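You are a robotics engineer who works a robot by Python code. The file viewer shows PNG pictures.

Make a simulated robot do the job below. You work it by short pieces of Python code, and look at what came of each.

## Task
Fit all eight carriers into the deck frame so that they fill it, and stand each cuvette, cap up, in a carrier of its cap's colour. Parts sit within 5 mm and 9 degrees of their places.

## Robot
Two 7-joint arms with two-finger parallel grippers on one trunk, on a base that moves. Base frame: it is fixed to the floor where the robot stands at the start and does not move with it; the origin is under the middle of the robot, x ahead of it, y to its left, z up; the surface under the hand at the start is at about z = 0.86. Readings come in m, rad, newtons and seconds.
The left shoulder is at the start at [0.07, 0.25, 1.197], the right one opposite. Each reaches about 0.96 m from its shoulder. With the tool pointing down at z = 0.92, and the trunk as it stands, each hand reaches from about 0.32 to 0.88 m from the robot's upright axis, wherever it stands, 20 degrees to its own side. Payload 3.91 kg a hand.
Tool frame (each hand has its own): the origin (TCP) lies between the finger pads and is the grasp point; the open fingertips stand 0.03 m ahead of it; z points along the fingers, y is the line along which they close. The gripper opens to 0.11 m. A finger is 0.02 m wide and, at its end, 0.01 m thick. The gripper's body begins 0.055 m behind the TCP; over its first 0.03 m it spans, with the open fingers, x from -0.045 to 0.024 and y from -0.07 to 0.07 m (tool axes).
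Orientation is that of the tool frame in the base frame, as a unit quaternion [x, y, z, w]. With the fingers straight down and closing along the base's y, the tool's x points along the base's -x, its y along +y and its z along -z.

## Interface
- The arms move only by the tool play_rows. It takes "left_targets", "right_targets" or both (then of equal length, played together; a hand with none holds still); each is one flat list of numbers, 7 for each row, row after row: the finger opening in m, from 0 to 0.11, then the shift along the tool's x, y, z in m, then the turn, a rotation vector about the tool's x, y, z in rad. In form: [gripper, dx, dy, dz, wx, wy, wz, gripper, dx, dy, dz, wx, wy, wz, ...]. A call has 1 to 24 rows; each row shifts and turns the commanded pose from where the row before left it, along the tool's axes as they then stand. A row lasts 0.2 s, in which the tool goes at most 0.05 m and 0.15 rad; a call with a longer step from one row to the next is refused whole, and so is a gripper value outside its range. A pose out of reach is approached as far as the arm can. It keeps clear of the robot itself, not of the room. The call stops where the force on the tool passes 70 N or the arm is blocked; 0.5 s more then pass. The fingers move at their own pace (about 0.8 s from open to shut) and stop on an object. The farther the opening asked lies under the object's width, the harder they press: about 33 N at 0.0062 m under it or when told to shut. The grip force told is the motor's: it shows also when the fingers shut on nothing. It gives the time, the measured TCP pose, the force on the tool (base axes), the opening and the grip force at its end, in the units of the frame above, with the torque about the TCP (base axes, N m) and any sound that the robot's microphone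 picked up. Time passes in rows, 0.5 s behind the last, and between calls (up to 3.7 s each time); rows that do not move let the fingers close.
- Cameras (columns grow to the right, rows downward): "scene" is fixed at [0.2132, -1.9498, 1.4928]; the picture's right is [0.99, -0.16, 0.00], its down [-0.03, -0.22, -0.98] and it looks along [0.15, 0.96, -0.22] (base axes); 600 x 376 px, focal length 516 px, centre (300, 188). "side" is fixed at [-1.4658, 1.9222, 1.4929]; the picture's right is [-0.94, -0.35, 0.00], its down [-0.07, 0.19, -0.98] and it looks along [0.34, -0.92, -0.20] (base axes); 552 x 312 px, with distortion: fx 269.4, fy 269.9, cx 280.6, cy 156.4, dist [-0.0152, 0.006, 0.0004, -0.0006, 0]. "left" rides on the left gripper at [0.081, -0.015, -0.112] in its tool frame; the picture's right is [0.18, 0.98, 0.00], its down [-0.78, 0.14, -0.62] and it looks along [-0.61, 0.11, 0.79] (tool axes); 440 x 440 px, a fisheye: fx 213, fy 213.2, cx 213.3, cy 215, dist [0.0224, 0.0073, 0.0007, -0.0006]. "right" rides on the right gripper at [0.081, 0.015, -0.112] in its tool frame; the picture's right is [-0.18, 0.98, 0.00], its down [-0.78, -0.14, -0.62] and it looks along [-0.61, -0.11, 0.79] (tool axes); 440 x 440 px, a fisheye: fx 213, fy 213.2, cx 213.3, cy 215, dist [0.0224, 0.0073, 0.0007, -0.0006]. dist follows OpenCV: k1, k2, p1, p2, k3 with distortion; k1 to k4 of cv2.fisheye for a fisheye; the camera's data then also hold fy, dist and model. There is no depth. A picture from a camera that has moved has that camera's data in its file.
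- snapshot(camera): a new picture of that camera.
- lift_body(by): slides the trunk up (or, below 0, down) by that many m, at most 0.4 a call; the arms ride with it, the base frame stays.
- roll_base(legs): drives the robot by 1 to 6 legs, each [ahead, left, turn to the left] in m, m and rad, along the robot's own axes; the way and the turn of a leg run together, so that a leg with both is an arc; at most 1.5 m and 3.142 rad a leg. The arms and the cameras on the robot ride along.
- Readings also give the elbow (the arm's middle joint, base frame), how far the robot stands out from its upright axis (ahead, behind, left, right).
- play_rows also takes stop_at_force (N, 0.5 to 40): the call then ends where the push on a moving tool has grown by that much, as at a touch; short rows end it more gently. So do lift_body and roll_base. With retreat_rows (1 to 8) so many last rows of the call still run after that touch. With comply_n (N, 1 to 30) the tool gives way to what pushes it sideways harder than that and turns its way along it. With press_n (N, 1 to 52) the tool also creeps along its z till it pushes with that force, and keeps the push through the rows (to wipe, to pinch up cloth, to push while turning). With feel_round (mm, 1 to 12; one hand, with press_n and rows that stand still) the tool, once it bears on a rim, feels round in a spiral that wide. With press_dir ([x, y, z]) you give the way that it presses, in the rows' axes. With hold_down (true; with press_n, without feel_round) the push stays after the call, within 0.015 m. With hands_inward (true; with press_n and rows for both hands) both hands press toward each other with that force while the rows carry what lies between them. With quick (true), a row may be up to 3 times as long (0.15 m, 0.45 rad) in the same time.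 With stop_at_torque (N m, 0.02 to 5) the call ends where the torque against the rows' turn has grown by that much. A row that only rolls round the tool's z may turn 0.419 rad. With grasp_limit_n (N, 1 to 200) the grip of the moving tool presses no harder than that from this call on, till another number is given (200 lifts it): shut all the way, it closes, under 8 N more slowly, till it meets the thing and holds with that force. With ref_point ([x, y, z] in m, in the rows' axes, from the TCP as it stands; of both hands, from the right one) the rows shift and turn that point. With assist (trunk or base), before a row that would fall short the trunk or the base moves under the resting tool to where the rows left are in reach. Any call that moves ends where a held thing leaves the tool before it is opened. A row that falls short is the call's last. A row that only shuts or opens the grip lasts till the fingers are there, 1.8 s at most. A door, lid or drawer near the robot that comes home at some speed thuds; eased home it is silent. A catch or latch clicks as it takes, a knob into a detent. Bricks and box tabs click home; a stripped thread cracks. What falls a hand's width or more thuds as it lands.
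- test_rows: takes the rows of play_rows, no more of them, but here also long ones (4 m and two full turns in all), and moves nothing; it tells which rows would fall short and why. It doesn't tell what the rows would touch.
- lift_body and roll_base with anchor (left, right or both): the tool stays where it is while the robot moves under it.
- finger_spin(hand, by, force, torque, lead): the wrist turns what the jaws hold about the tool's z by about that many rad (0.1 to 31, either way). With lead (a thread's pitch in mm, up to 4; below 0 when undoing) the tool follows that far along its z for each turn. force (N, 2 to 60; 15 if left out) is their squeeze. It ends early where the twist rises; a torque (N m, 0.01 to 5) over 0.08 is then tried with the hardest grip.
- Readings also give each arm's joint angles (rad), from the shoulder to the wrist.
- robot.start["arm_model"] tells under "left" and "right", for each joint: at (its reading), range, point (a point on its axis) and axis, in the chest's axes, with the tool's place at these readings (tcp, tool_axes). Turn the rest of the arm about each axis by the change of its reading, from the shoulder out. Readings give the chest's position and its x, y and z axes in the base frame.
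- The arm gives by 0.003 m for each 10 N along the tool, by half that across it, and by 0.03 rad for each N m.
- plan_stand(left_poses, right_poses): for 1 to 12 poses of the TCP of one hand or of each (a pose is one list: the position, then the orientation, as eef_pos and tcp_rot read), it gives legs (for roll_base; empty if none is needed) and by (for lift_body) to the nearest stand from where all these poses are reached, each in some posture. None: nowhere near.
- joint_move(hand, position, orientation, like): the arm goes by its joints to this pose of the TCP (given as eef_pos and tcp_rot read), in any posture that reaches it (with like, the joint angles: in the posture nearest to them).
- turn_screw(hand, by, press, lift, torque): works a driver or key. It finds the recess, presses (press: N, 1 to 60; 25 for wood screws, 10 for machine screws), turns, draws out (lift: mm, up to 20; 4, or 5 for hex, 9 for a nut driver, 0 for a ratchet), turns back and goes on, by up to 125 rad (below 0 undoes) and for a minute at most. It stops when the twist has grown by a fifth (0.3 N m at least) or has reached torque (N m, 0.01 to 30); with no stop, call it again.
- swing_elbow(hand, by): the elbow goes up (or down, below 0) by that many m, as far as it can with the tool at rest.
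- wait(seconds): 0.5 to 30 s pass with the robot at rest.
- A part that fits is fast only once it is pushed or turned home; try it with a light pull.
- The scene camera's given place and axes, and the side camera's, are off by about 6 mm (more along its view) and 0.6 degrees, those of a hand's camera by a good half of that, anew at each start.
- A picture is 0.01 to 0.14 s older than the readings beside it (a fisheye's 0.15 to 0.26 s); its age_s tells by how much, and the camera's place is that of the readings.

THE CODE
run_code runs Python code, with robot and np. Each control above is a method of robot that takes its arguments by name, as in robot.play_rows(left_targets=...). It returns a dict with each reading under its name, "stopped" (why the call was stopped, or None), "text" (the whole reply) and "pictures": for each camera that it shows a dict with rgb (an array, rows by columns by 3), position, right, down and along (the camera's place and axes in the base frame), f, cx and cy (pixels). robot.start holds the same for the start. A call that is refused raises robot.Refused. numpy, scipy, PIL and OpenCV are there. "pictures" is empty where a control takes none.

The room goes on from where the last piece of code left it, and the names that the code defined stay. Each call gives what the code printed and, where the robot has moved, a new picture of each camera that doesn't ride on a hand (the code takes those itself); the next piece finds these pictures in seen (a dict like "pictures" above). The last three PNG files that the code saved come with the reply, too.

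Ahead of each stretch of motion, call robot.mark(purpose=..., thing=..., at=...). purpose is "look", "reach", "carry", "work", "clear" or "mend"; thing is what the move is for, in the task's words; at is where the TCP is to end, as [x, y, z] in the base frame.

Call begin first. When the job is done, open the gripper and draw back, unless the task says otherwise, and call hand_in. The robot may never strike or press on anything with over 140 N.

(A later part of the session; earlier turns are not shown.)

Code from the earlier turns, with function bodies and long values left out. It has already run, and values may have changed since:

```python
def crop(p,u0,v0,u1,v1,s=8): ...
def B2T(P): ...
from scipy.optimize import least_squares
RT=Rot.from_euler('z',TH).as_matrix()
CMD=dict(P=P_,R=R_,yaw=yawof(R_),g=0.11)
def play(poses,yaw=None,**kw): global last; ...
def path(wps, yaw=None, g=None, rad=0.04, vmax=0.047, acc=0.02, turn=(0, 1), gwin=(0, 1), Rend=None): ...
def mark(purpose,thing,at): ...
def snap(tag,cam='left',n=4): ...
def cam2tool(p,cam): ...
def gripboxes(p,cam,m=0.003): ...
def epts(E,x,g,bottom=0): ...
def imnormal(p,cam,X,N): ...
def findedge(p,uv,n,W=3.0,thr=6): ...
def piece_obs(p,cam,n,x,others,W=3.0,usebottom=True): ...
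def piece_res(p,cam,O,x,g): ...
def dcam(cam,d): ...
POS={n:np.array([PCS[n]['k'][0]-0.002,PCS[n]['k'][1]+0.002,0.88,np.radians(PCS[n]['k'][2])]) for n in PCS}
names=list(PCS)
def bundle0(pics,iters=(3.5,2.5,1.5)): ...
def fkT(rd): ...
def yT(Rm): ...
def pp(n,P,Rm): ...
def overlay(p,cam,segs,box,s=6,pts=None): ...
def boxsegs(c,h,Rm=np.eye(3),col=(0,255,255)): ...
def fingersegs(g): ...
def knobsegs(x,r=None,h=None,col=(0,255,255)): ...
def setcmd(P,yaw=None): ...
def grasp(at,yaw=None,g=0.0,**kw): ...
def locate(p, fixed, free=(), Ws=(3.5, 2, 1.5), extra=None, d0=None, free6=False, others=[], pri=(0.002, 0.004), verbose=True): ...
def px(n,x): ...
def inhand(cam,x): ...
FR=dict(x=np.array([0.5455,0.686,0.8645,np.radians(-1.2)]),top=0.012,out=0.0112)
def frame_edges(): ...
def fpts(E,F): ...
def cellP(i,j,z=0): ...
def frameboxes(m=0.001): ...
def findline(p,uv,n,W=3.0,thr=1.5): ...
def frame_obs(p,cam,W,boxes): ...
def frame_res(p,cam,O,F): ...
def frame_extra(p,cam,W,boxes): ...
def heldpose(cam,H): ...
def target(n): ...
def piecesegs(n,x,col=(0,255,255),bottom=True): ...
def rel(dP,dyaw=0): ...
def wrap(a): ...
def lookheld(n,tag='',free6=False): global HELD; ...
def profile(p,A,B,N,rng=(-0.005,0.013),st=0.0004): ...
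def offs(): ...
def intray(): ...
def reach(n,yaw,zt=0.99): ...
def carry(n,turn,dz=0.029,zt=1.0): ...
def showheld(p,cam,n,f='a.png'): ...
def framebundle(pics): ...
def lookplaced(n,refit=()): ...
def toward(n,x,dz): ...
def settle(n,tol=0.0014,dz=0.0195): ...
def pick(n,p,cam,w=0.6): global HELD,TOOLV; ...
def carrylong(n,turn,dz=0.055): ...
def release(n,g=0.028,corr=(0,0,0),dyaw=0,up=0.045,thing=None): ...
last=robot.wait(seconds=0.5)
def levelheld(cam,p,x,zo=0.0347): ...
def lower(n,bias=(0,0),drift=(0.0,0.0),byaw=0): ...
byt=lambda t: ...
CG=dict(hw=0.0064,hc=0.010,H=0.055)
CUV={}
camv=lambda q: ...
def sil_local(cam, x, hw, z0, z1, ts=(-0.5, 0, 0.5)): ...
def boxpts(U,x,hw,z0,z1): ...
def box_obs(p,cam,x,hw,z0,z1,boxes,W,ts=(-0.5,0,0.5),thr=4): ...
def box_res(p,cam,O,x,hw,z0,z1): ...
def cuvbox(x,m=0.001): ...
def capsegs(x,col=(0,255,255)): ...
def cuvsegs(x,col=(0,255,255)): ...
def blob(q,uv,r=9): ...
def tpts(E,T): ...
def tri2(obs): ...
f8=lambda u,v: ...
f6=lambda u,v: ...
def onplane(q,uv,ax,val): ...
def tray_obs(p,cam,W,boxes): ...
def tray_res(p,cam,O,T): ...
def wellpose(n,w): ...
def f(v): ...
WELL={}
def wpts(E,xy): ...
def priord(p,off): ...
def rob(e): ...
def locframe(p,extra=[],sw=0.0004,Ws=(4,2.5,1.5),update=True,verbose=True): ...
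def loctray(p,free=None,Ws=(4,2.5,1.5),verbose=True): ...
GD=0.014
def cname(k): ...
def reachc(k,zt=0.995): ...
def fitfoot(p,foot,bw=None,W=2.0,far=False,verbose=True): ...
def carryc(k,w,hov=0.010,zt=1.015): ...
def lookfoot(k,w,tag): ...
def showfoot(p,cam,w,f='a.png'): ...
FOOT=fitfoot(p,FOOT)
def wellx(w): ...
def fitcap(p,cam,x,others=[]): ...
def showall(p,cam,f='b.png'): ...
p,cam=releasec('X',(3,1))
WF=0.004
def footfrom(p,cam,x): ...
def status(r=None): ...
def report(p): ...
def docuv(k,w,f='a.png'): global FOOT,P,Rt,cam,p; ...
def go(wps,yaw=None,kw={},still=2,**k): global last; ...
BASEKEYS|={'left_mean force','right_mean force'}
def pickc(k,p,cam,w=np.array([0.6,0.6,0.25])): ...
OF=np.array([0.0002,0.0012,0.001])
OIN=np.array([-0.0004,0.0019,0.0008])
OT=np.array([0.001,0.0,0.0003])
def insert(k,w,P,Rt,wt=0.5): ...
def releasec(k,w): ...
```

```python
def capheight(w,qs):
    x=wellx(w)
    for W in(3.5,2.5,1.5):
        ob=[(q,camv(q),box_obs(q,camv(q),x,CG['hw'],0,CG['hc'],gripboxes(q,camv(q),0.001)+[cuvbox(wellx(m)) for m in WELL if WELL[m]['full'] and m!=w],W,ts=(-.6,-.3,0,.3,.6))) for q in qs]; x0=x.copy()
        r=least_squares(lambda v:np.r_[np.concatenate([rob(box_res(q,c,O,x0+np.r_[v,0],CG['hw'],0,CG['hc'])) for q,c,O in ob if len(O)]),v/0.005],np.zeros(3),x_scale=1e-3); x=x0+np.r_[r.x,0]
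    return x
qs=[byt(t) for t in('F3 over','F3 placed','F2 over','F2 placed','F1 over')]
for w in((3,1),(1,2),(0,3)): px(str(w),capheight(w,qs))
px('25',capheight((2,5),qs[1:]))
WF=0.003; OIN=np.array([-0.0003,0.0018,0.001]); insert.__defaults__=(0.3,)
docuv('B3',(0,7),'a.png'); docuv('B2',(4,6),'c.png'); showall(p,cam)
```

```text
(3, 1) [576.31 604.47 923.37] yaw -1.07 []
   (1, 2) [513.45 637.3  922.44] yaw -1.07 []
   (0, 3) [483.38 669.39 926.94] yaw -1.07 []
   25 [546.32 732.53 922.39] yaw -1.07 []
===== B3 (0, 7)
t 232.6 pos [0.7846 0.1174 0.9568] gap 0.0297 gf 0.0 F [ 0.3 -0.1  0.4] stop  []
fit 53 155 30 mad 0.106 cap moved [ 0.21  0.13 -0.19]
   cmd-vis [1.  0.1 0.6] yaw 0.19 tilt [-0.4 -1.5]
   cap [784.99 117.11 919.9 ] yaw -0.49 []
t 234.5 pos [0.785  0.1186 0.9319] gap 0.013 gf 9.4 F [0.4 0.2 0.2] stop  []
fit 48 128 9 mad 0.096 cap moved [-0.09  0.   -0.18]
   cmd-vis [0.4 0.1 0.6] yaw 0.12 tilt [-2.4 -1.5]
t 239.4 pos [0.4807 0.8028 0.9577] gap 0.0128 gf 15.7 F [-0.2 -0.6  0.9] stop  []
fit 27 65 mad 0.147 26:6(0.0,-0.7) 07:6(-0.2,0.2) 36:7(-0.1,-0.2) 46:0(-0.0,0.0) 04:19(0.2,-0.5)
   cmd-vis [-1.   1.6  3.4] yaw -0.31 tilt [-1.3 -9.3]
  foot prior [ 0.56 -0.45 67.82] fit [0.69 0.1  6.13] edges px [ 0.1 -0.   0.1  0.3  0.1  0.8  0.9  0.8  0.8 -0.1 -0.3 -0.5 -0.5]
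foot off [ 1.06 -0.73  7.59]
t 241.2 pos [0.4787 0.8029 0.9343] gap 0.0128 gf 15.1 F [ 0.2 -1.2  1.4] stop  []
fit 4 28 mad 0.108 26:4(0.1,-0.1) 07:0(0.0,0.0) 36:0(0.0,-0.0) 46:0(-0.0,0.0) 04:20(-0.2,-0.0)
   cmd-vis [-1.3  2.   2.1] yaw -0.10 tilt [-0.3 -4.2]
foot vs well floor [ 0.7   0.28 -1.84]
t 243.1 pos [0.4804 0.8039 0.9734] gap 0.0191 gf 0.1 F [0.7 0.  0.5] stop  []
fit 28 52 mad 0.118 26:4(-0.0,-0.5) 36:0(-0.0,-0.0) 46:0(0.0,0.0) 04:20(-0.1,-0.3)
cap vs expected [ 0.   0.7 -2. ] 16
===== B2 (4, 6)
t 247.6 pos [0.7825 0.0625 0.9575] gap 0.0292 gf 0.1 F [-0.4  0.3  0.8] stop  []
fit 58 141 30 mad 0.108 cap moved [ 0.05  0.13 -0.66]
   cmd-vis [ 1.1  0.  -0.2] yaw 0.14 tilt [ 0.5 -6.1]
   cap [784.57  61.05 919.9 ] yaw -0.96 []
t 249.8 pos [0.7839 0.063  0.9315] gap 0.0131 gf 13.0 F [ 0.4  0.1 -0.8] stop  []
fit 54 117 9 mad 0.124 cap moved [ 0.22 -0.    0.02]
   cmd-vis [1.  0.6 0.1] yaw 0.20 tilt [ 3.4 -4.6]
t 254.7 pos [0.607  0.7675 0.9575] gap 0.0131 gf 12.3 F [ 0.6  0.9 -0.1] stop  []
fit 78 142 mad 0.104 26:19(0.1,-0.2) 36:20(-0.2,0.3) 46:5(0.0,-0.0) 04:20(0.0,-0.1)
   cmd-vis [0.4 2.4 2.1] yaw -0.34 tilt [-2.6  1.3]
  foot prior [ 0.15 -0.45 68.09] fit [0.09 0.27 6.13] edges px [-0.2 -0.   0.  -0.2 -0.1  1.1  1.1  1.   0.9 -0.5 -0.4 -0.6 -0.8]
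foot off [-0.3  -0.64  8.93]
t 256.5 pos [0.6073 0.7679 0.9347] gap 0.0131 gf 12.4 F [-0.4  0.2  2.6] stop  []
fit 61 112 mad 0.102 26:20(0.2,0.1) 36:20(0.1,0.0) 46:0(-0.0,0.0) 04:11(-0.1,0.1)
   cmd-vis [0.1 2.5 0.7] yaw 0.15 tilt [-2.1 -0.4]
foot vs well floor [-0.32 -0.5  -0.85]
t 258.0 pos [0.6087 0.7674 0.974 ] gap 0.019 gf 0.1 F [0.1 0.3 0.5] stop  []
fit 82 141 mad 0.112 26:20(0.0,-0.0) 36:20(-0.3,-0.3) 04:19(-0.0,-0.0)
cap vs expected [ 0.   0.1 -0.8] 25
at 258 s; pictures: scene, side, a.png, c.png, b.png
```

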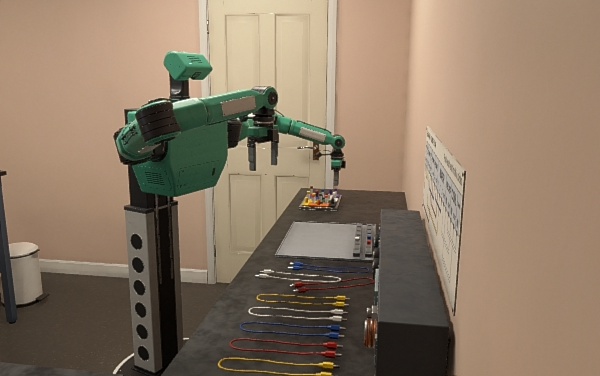

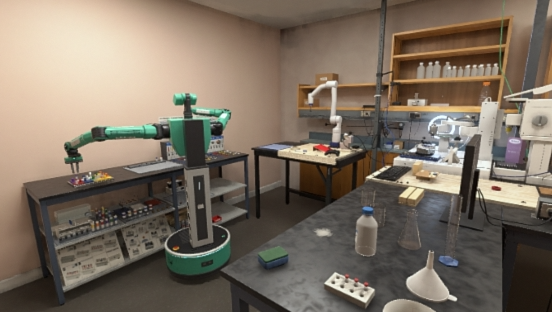

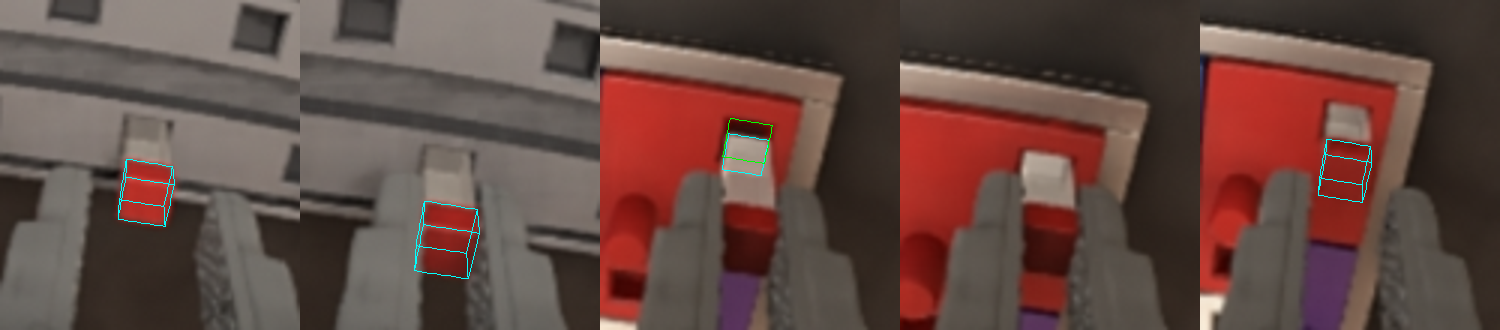

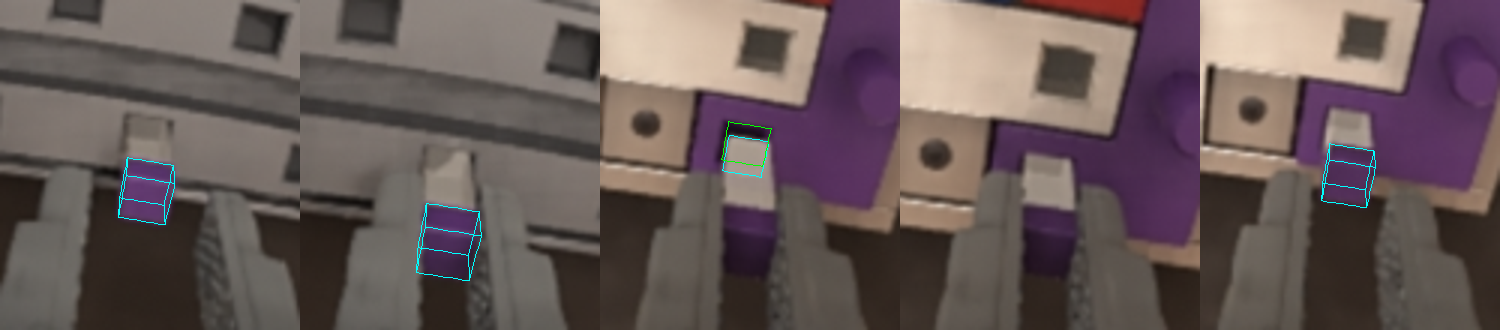

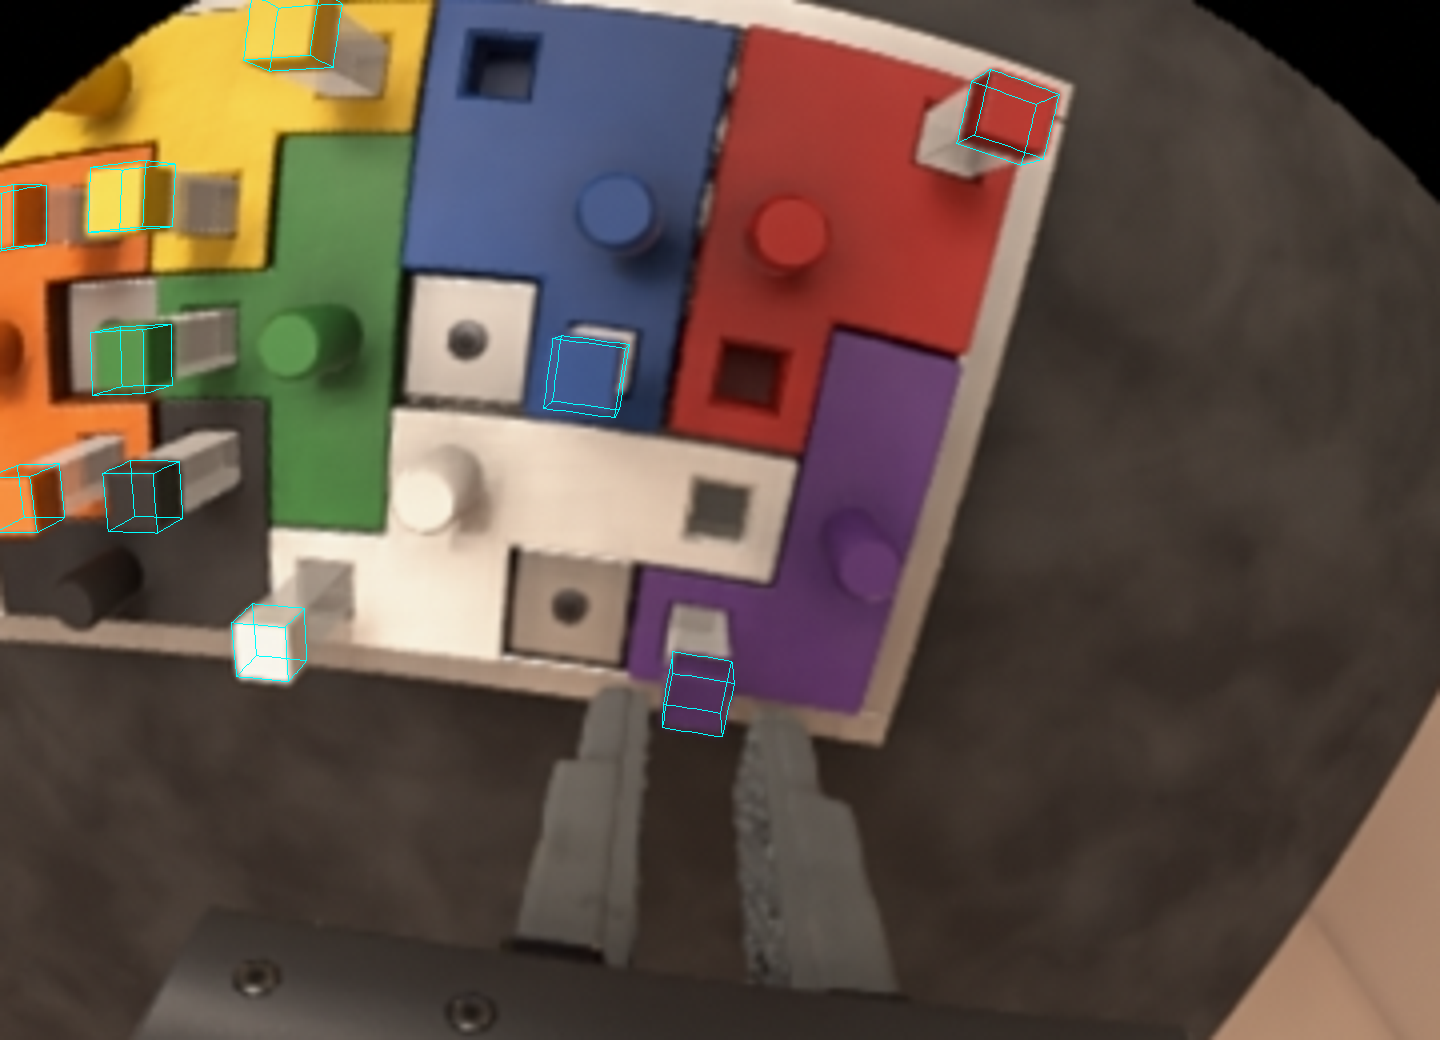

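```python
OF=np.array([0.0,0.0016,0.002]); OIN=np.array([-0.0004,0.0020,0.0013])
def footfrom(p,cam,x):
    P,Rt=cam2tool(p,cam); f=Rt.T@(x[:3]-[0,0,CG['H']]-P); f[1]=-0.0001; return f
docuv('F0',(3,6),'a.png'); docuv('B1',(0,4),'c.png'); showall(p,cam)
```

```text
===== F0 (3, 6)
t 263.3 pos [ 0.7397 -0.0217  0.9589] gap 0.0287 gf 0.0 F [-0.5 -0.6  0.3] stop  []
fit 72 106 30 mad 0.077 cap moved [ 0.6  -0.63 -0.37]
   cmd-vis [ 2.4  1.4 -0.2] yaw 0.33 tilt [0.1 1.5]
   cap [742.6  -23.53 919.9 ] yaw -0.67 []
t 265.4 pos [ 0.7405 -0.02    0.9321] gap 0.0128 gf 13.2 F [-0.  -0.9 -0.3] stop  []
fit 67 81 7 mad 0.074 cap moved [ 0.09 -0.   -0.12]
   cmd-vis [ 2.5  0.1 -0.4] yaw 0.35 tilt [-2.3  1.7]
t 271.0 pos [0.5738 0.768  0.9619] gap 0.0125 gf 13.5 F [-1.4 -0.   1.1] stop  []
fit 111 153 mad 0.115 26:19(-0.3,0.0) 36:5(0.2,-0.0) 04:18(0.1,0.1)
   cmd-vis [ 1.5  3.3 -0. ] yaw 0.18 tilt [-0.9  0.2]
  foot prior [-0.85 -0.1  68.53] fit [-1.07 -0.44  6.12] edges px [-0.3 -0.2 -0.  -0.2 -0.3 -0.4 -0.4 -0.4 -0.2  1.3  1.2  1.  -1.2]
foot off [-1.44 -1.89 12.04]
t 273.3 pos [0.5748 0.769  0.936 ] gap 0.0125 gf 14.2 F [0.2 0.5 3.7] stop  []
fit 90 128 mad 0.108 26:20(0.1,-0.1) 36:0(0.0,0.0) 04:18(-0.4,0.1)
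   cmd-vis [ 0.8  2.5 -1. ] yaw 0.14 tilt [1.2 0.7]
foot vs well floor [-0.57  0.01  0.21]
t 275.0 pos [0.574 0.767 0.976] gap 0.0183 gf 0.1 F [ 0.3 -0.1  0.3] stop  []
fit 111 147 mad 0.121 26:19(0.1,0.0) 04:17(0.3,0.4)
cap vs expected [ 0.  -0.  -0.1] 28
===== B1 (0, 4)
t 280.2 pos [0.7827 0.0057 0.9585] gap 0.0303 gf 0.0 F [-0.   0.4  1.2] stop  []
fit 63 111 30 mad 0.094 cap moved [ 0.1  -0.2   0.78]
   cmd-vis [ 2.9  2.4 -0.5] yaw 0.46 tilt [-2.4 -2.2]
   cap [784.36   4.66 919.9 ] yaw 0.48 []
t 282.3 pos [0.7835 0.0066 0.932 ] gap 0.0132 gf 8.8 F [ 0.6 -0.  -0.4] stop  []
fit 58 85 9 mad 0.121 cap moved [-0.    0.   -0.43]
   cmd-vis [ 2.2  1.1 -0.9] yaw 0.26 tilt [-1.3 -2.1]
t 287.8 pos [0.4791 0.7062 0.9622] gap 0.0127 gf 15.5 F [-0.5  0.2 -1.1] stop  []
fit 39 50 mad 0.070 26:5(0.2,0.7) 04:6(-0.2,0.3)
   cmd-vis [0.  2.1 0.3] yaw -0.16 tilt [-2.2  0.4]
  foot prior [-0.2  -0.1  69.03] fit [-0.03  0.11  6.13] edges px [0.1 0.1 0.3 0.2 0.1 0.3 0.5 0.6 0.5 0.4 0.3 0.6 0.6]
foot off [-0.27 -0.37 11.68]
t 289.6 pos [0.4792 0.7055 0.9359] gap 0.0126 gf 15.5 F [0.9 0.8 3.2] stop  []
fit 32 34 mad 0.050 26:2(0.1,0.1) 04:0(0.0,0.0)
   cmd-vis [1.6 2.6 0.4] yaw -0.19 tilt [-2.5 -4.9]
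foot vs well floor [-2.05 -0.77 -1.08]
t 291.2 pos [0.479  0.7059 0.9737] gap 0.0181 gf 0.0 F [ 0.3 -0.4  0.7] stop  []
fit 42 42 mad 0.051 26:0(0.0,0.0)
cap vs expected [ 0.  -0.1  0.3] 21
at 291 s; pictures: scene, side, a.png, c.png, b.png
```

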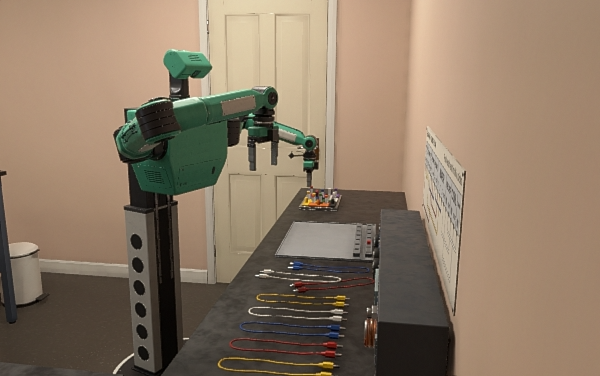

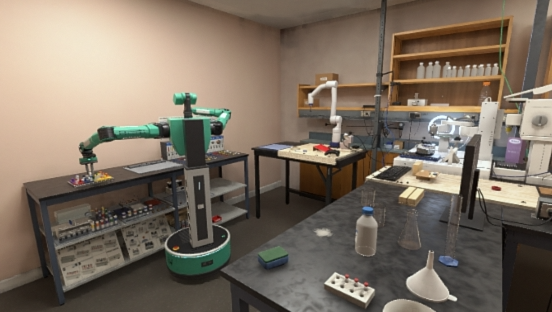

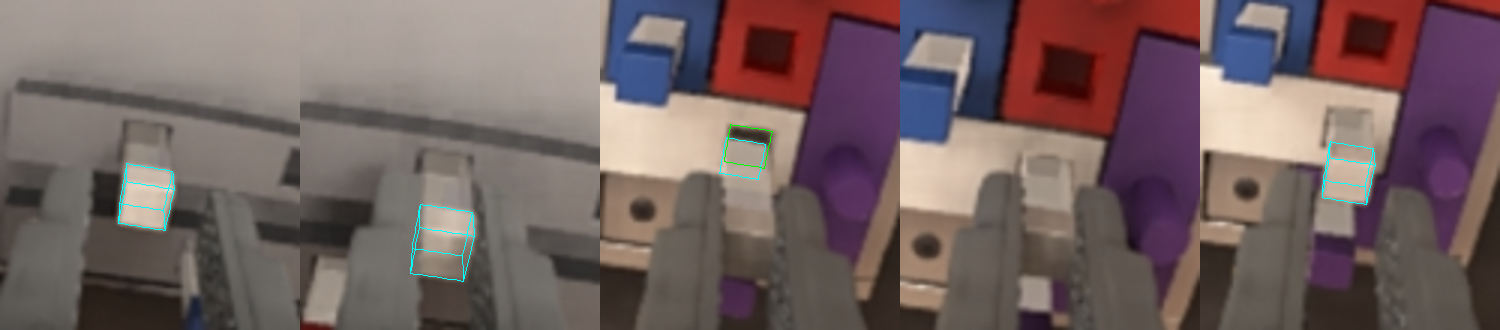

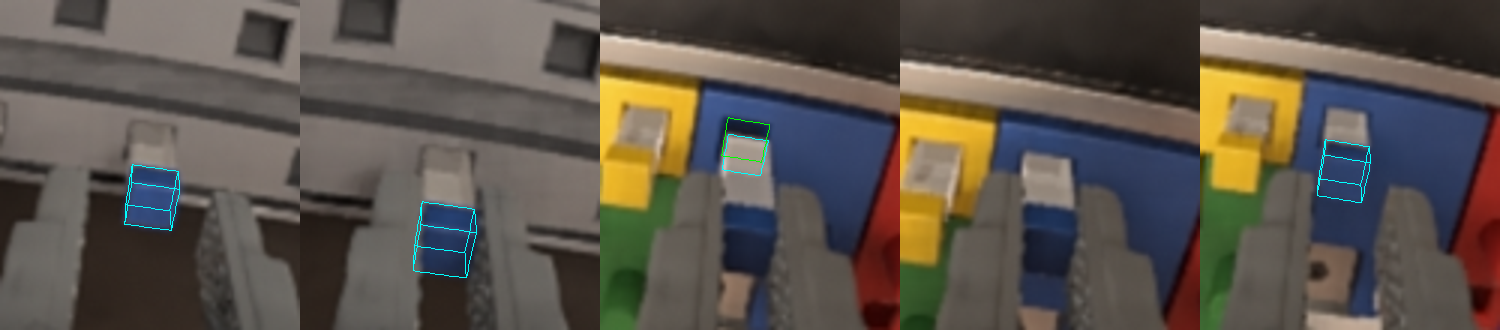

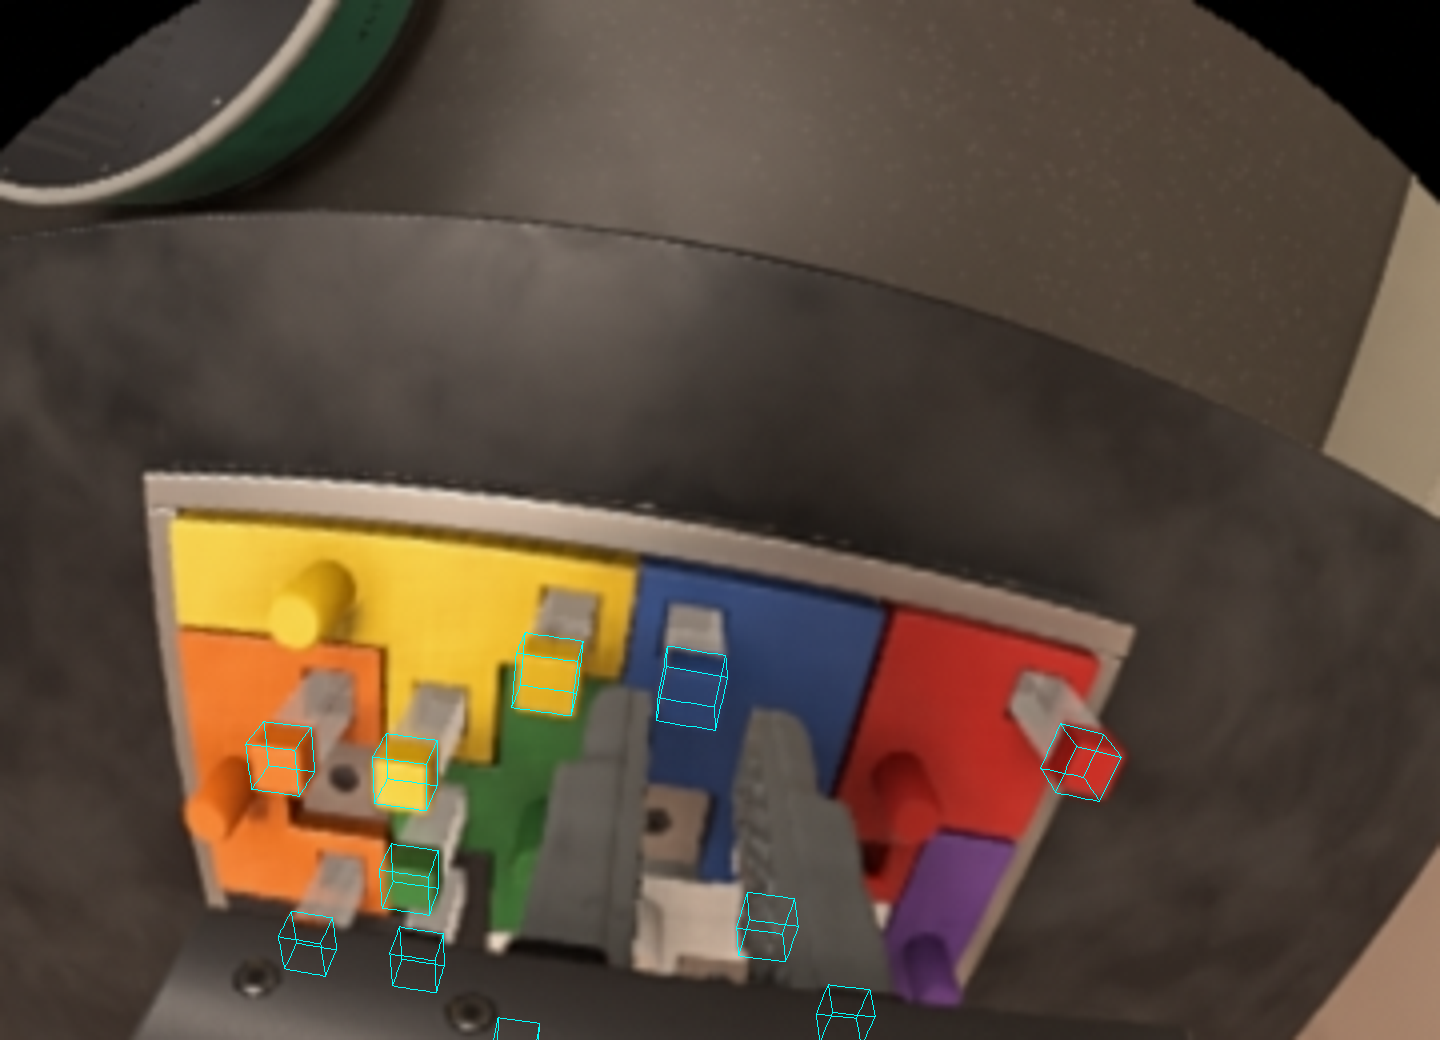

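```python
OT=np.array([0.0022,0.0008,-0.0003]); OF=np.array([0.0005,0.0022,0.001]); OIN=np.array([0.0003,0.0023,0.0006])
sv=dict(CMD); setcmd((0.786,-0.0505,0.934)); n_=len(path([(0.786,-0.0505,1.015),(0.546,0.7685,1.015),(0.546,0.7685,0.962)],rad=[(0.045,0.06),(0.06,0.035)],acc=0.016)); CMD.update(sv); print(n_); assert n_<=24
docuv('B0',(2,6),'a.png'); showall(p,cam)
```

```text
24
===== B0 (2, 6)
t 296.7 pos [ 0.7827 -0.0493  0.9585] gap 0.0303 gf 0.2 F [-0.4 -0.8  0.4] stop  []
fit 63 93 30 mad 0.080 cap moved [ 0.48 -0.38  0.41]
   cmd-vis [ 1.6  1.5 -0.6] yaw -0.02 tilt [ 0.2 -3.6]
   cap [784.48 -51.58 919.9 ] yaw 0.11 []
t 298.6 pos [ 0.7844 -0.0493  0.9319] gap 0.0129 gf 9.4 F [-0.  -0.2  0.5] stop  []
fit 60 69 9 mad 0.056 cap moved [-0.31  0.   -0.2 ]
   cmd-vis [ 2.2  1.1 -1.2] yaw -0.07 tilt [-1.8  2. ]
t 304.5 pos [0.5432 0.768  0.9594] gap 0.0128 gf 15.5 F [ 0.2 -0.  -0.1] stop  []
fit 96 103 mad 0.079 26:7(0.2,0.0)
   cmd-vis [-0.4  3.6  2.1] yaw -0.20 tilt [-1.8 -5.7]
  foot prior [-0.22 -0.1  68.83] fit [0.07 0.15 6.13] edges px [0.2 0.2 0.4 0.4 0.2 0.5 0.6 0.5 0.5 0.4 0.4 0.6 0.6]
foot off [ 0.61 -1.64  8.86]
t 307.3 pos [0.5439 0.769  0.9349] gap 0.0128 gf 16.0 F [2.5 0.1 1.1] stop  []
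fit 83 83 mad 0.067 26:0(0.0,0.0)
   cmd-vis [-0.2  3.2  0.3] yaw -0.15 tilt [-0.5 -5.4]
foot vs well floor [ 0.3  -0.47 -0.85]
t 308.9 pos [0.5423 0.7699 0.9749] gap 0.0189 gf 0.1 F [-0.4  0.9  0.4] stop  []
fit 122 122 mad 0.094 
cap vs expected [ 0.  -0.1 -1.2] 29
at 309 s; pictures: scene, side, a.png, b.png
```

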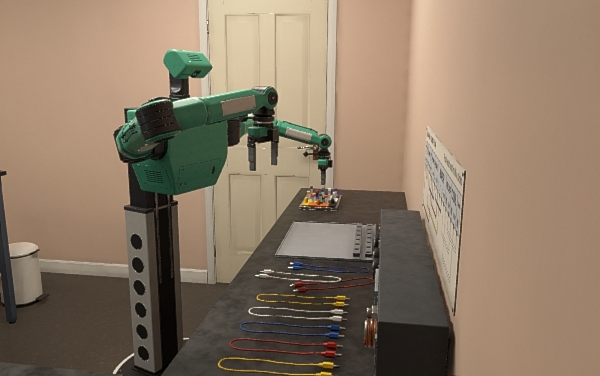

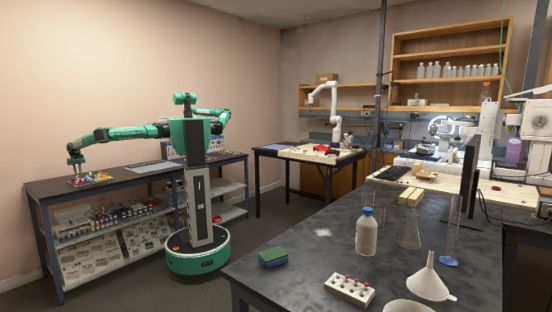

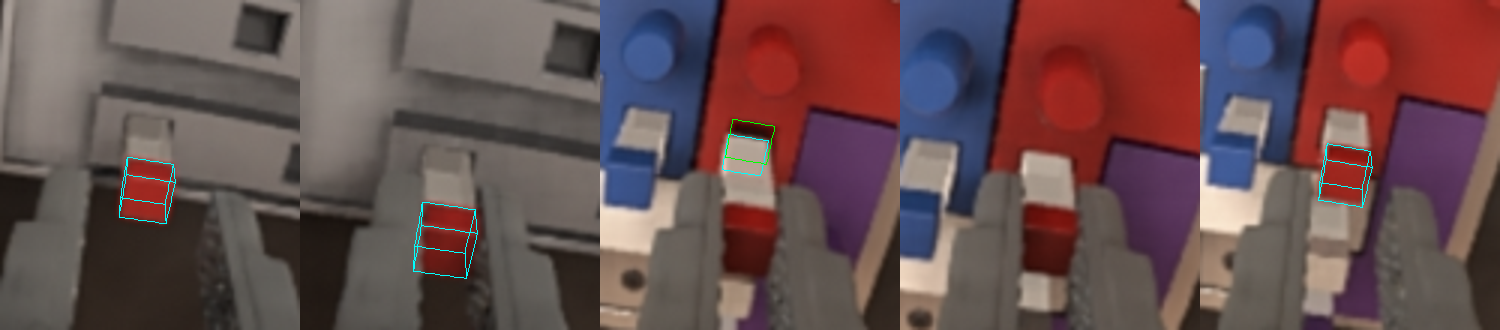

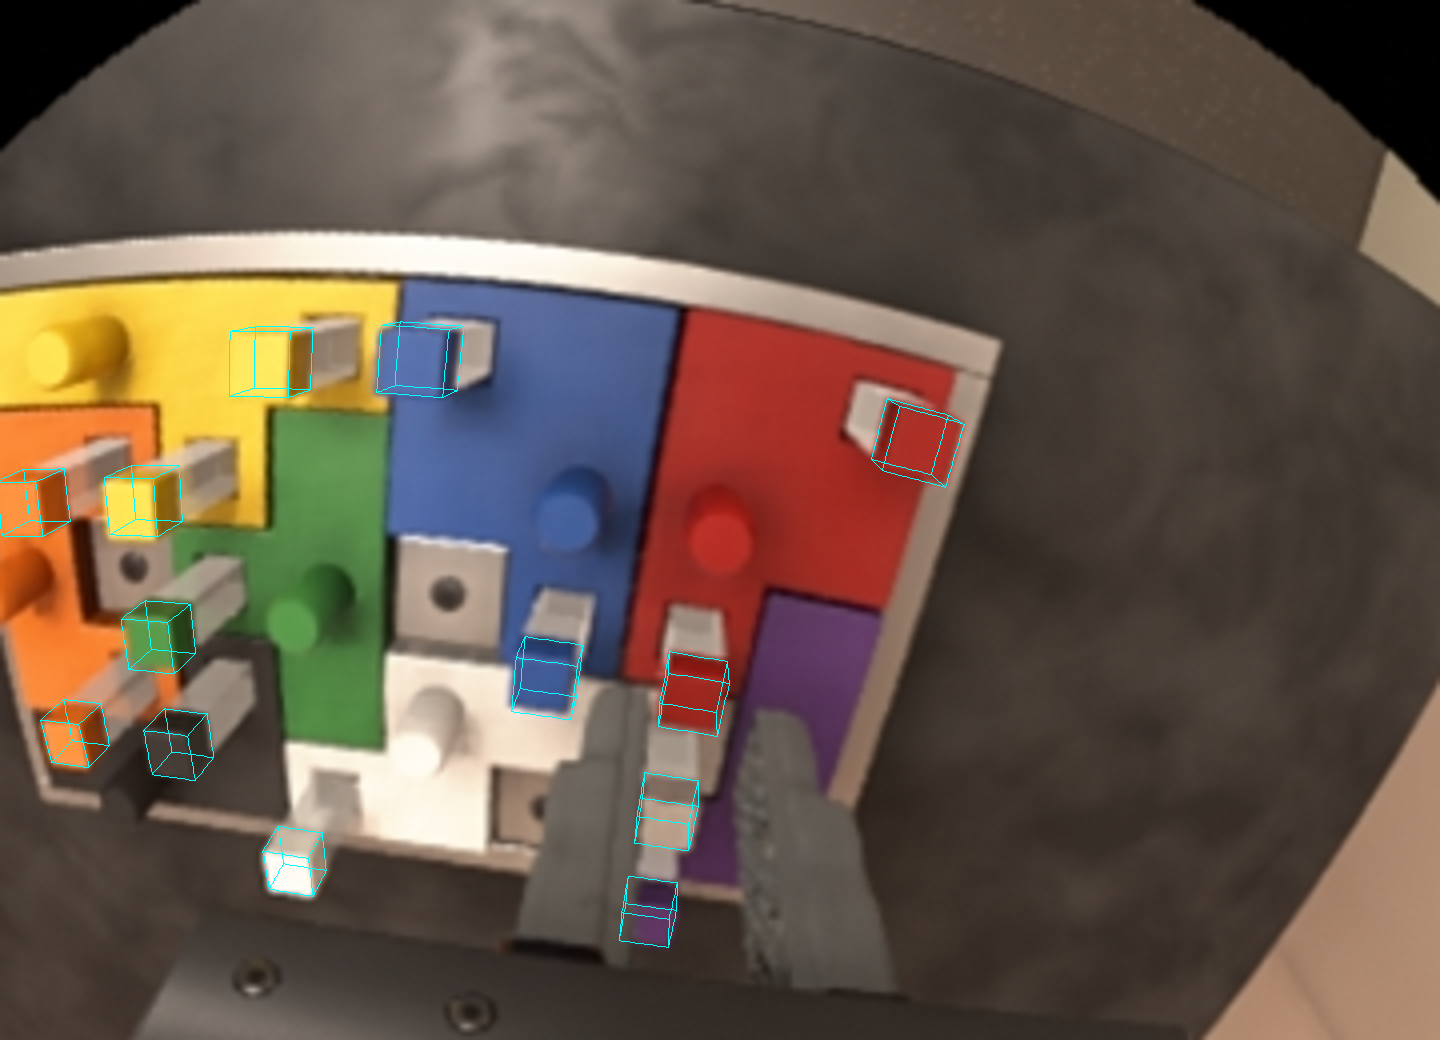

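```python
mark('clear','deck frame',(0.55,0.66,1.09))
go([(0.546,0.768,1.04),(0.55,0.66,1.09)],g=0.11,rad=[(0.05,0.08)],gwin=(0.2,1))
last=robot.wait(seconds=1.0); status()
pf=snap('final',n=8); cam=locframe(pf)
crop(pf,100,60,340,230,6).save('a.png')
qs=[pf,byt('B0 placed'),byt('B0 over')]
for w in WELL:
    x=capheight(w,qs if w!=(2,6) else qs[:2]); print(w,WELL[w]['col'],'cap off cell mm',np.round((x[:2]-cellP(*w)[:2])*1000,1),'top z',round(x[2]*1000,1))
_,X=locate(pf,[],names,extra=frame_extra,d0=pf['d'],Ws=(2.5,1.5),others=[cuvbox(wellx(w),0.003) for w in WELL]); POS.update(X); offs()
pr=snap('final','right'); crop(pr,0,0,440,300,3).save('b.png')
```

```text
t 310.6 pos [0.5481 0.6611 1.0877] gap 0.1097 gf 0.1 F [ 0.7 -0.4  0.6] stop  []
t 311.6 pos [0.5482 0.6611 1.0876] gap 0.1097 gf 0.0 F [0.6 0.5 1.4] stop  []
fit 168 168 mad 0.080 
(3, 1) orange cap off cell mm [0.6 0.2] top z 924.0
(1, 1) orange cap off cell mm [ 1.1 -0.4] top z 923.8
(0, 3) yellow cap off cell mm [ 2.2 -1.3] top z 920.3
(1, 2) yellow cap off cell mm [ 1.1 -0.2] top z 924.0
(2, 2) green cap off cell mm [0.9 0.9] top z 923.3
(2, 6) red cap off cell mm [-0.7  0.1] top z 922.9
(0, 7) red cap off cell mm [-0.7  0.9] top z 924.0
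(3, 6) white cap off cell mm [-0.6 -0.1] top z 924.0
(4, 3) white cap off cell mm [ 0.1 -0.1] top z 924.3
(4, 6) purple cap off cell mm [-1.2 -0. ] top z 924.5
(3, 2) black cap off cell mm [-0.7  1.6] top z 924.0
(2, 5) blue cap off cell mm [ 0.1 -0.7] top z 923.3
(0, 4) blue cap off cell mm [-0.  -0.5] top z 924.2
fit 491 mad 0.110 d [ 2.3 -3.9 -0.5  5.3  1.4  2.7] {'orange': 27, 'yellow': 78, 'green': 35, 'red': 44, 'white': 39, 'purple': 23, 'black': 44, 'blue': 34}
    white off [ 0.13 -0.22  0.8 ] deg 0.18
    purple off [-0.82  0.28  0.8 ] deg -0.43
    red off [-1.09  1.12  0.8 ] deg -0.16
    blue off [-0.9   2.42  0.8 ] deg 0.03
    yellow off [-1.05  0.3   0.8 ] deg -0.24
    black off [-0.72  1.31  0.8 ] deg -0.06
    orange off [0.66 0.08 0.8 ] deg 0.08
    green off [1.42 0.9  0.8 ] deg 0.75
at 312 s; pictures: scene, side, a.png, b.png
```

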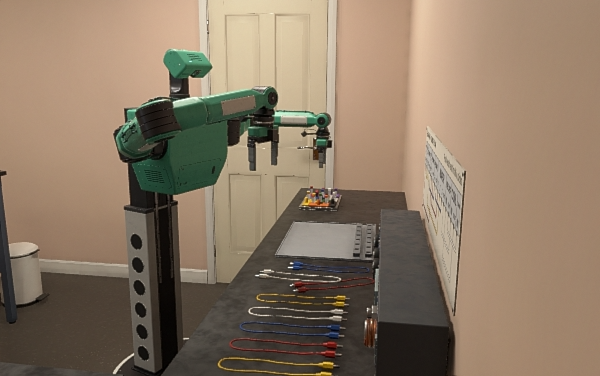

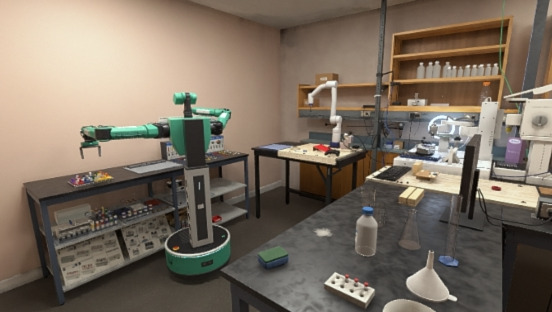

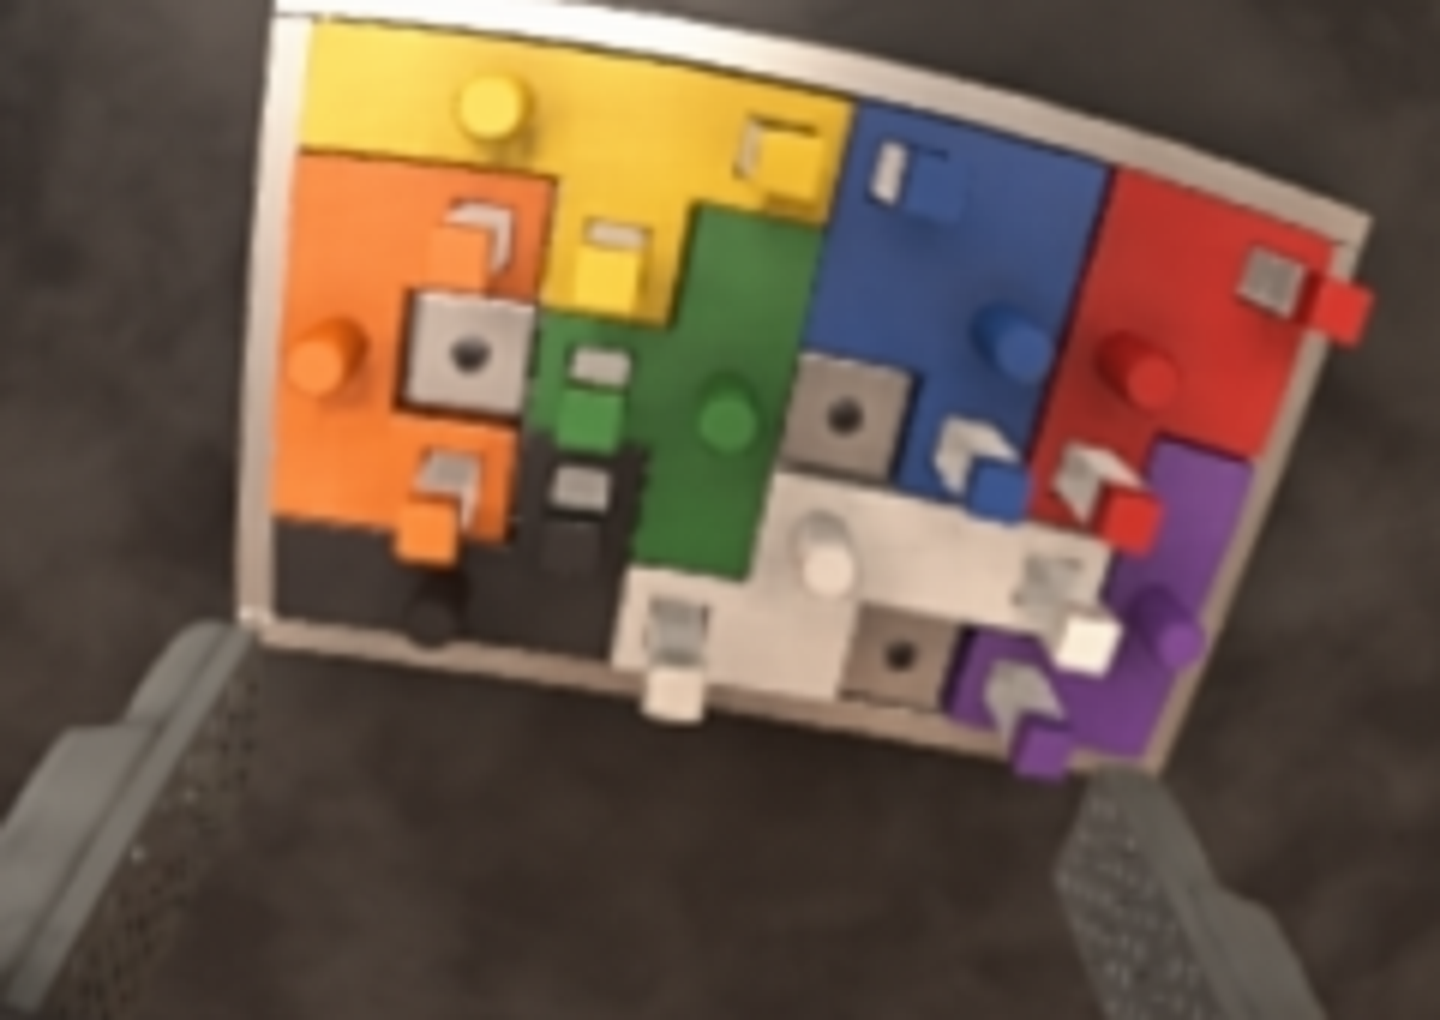

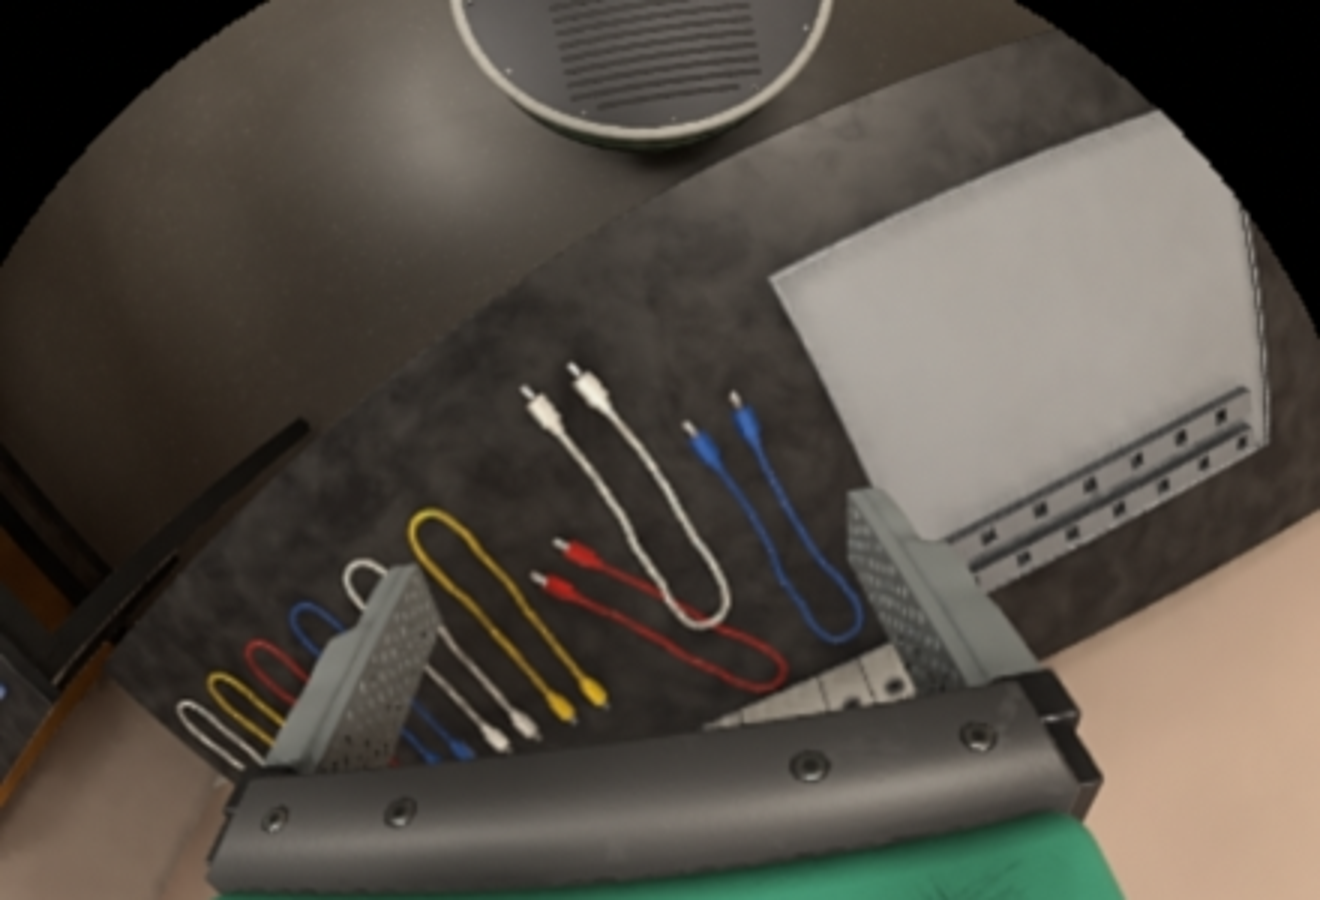

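Request:
hand_in()

```text
Handed in.
```

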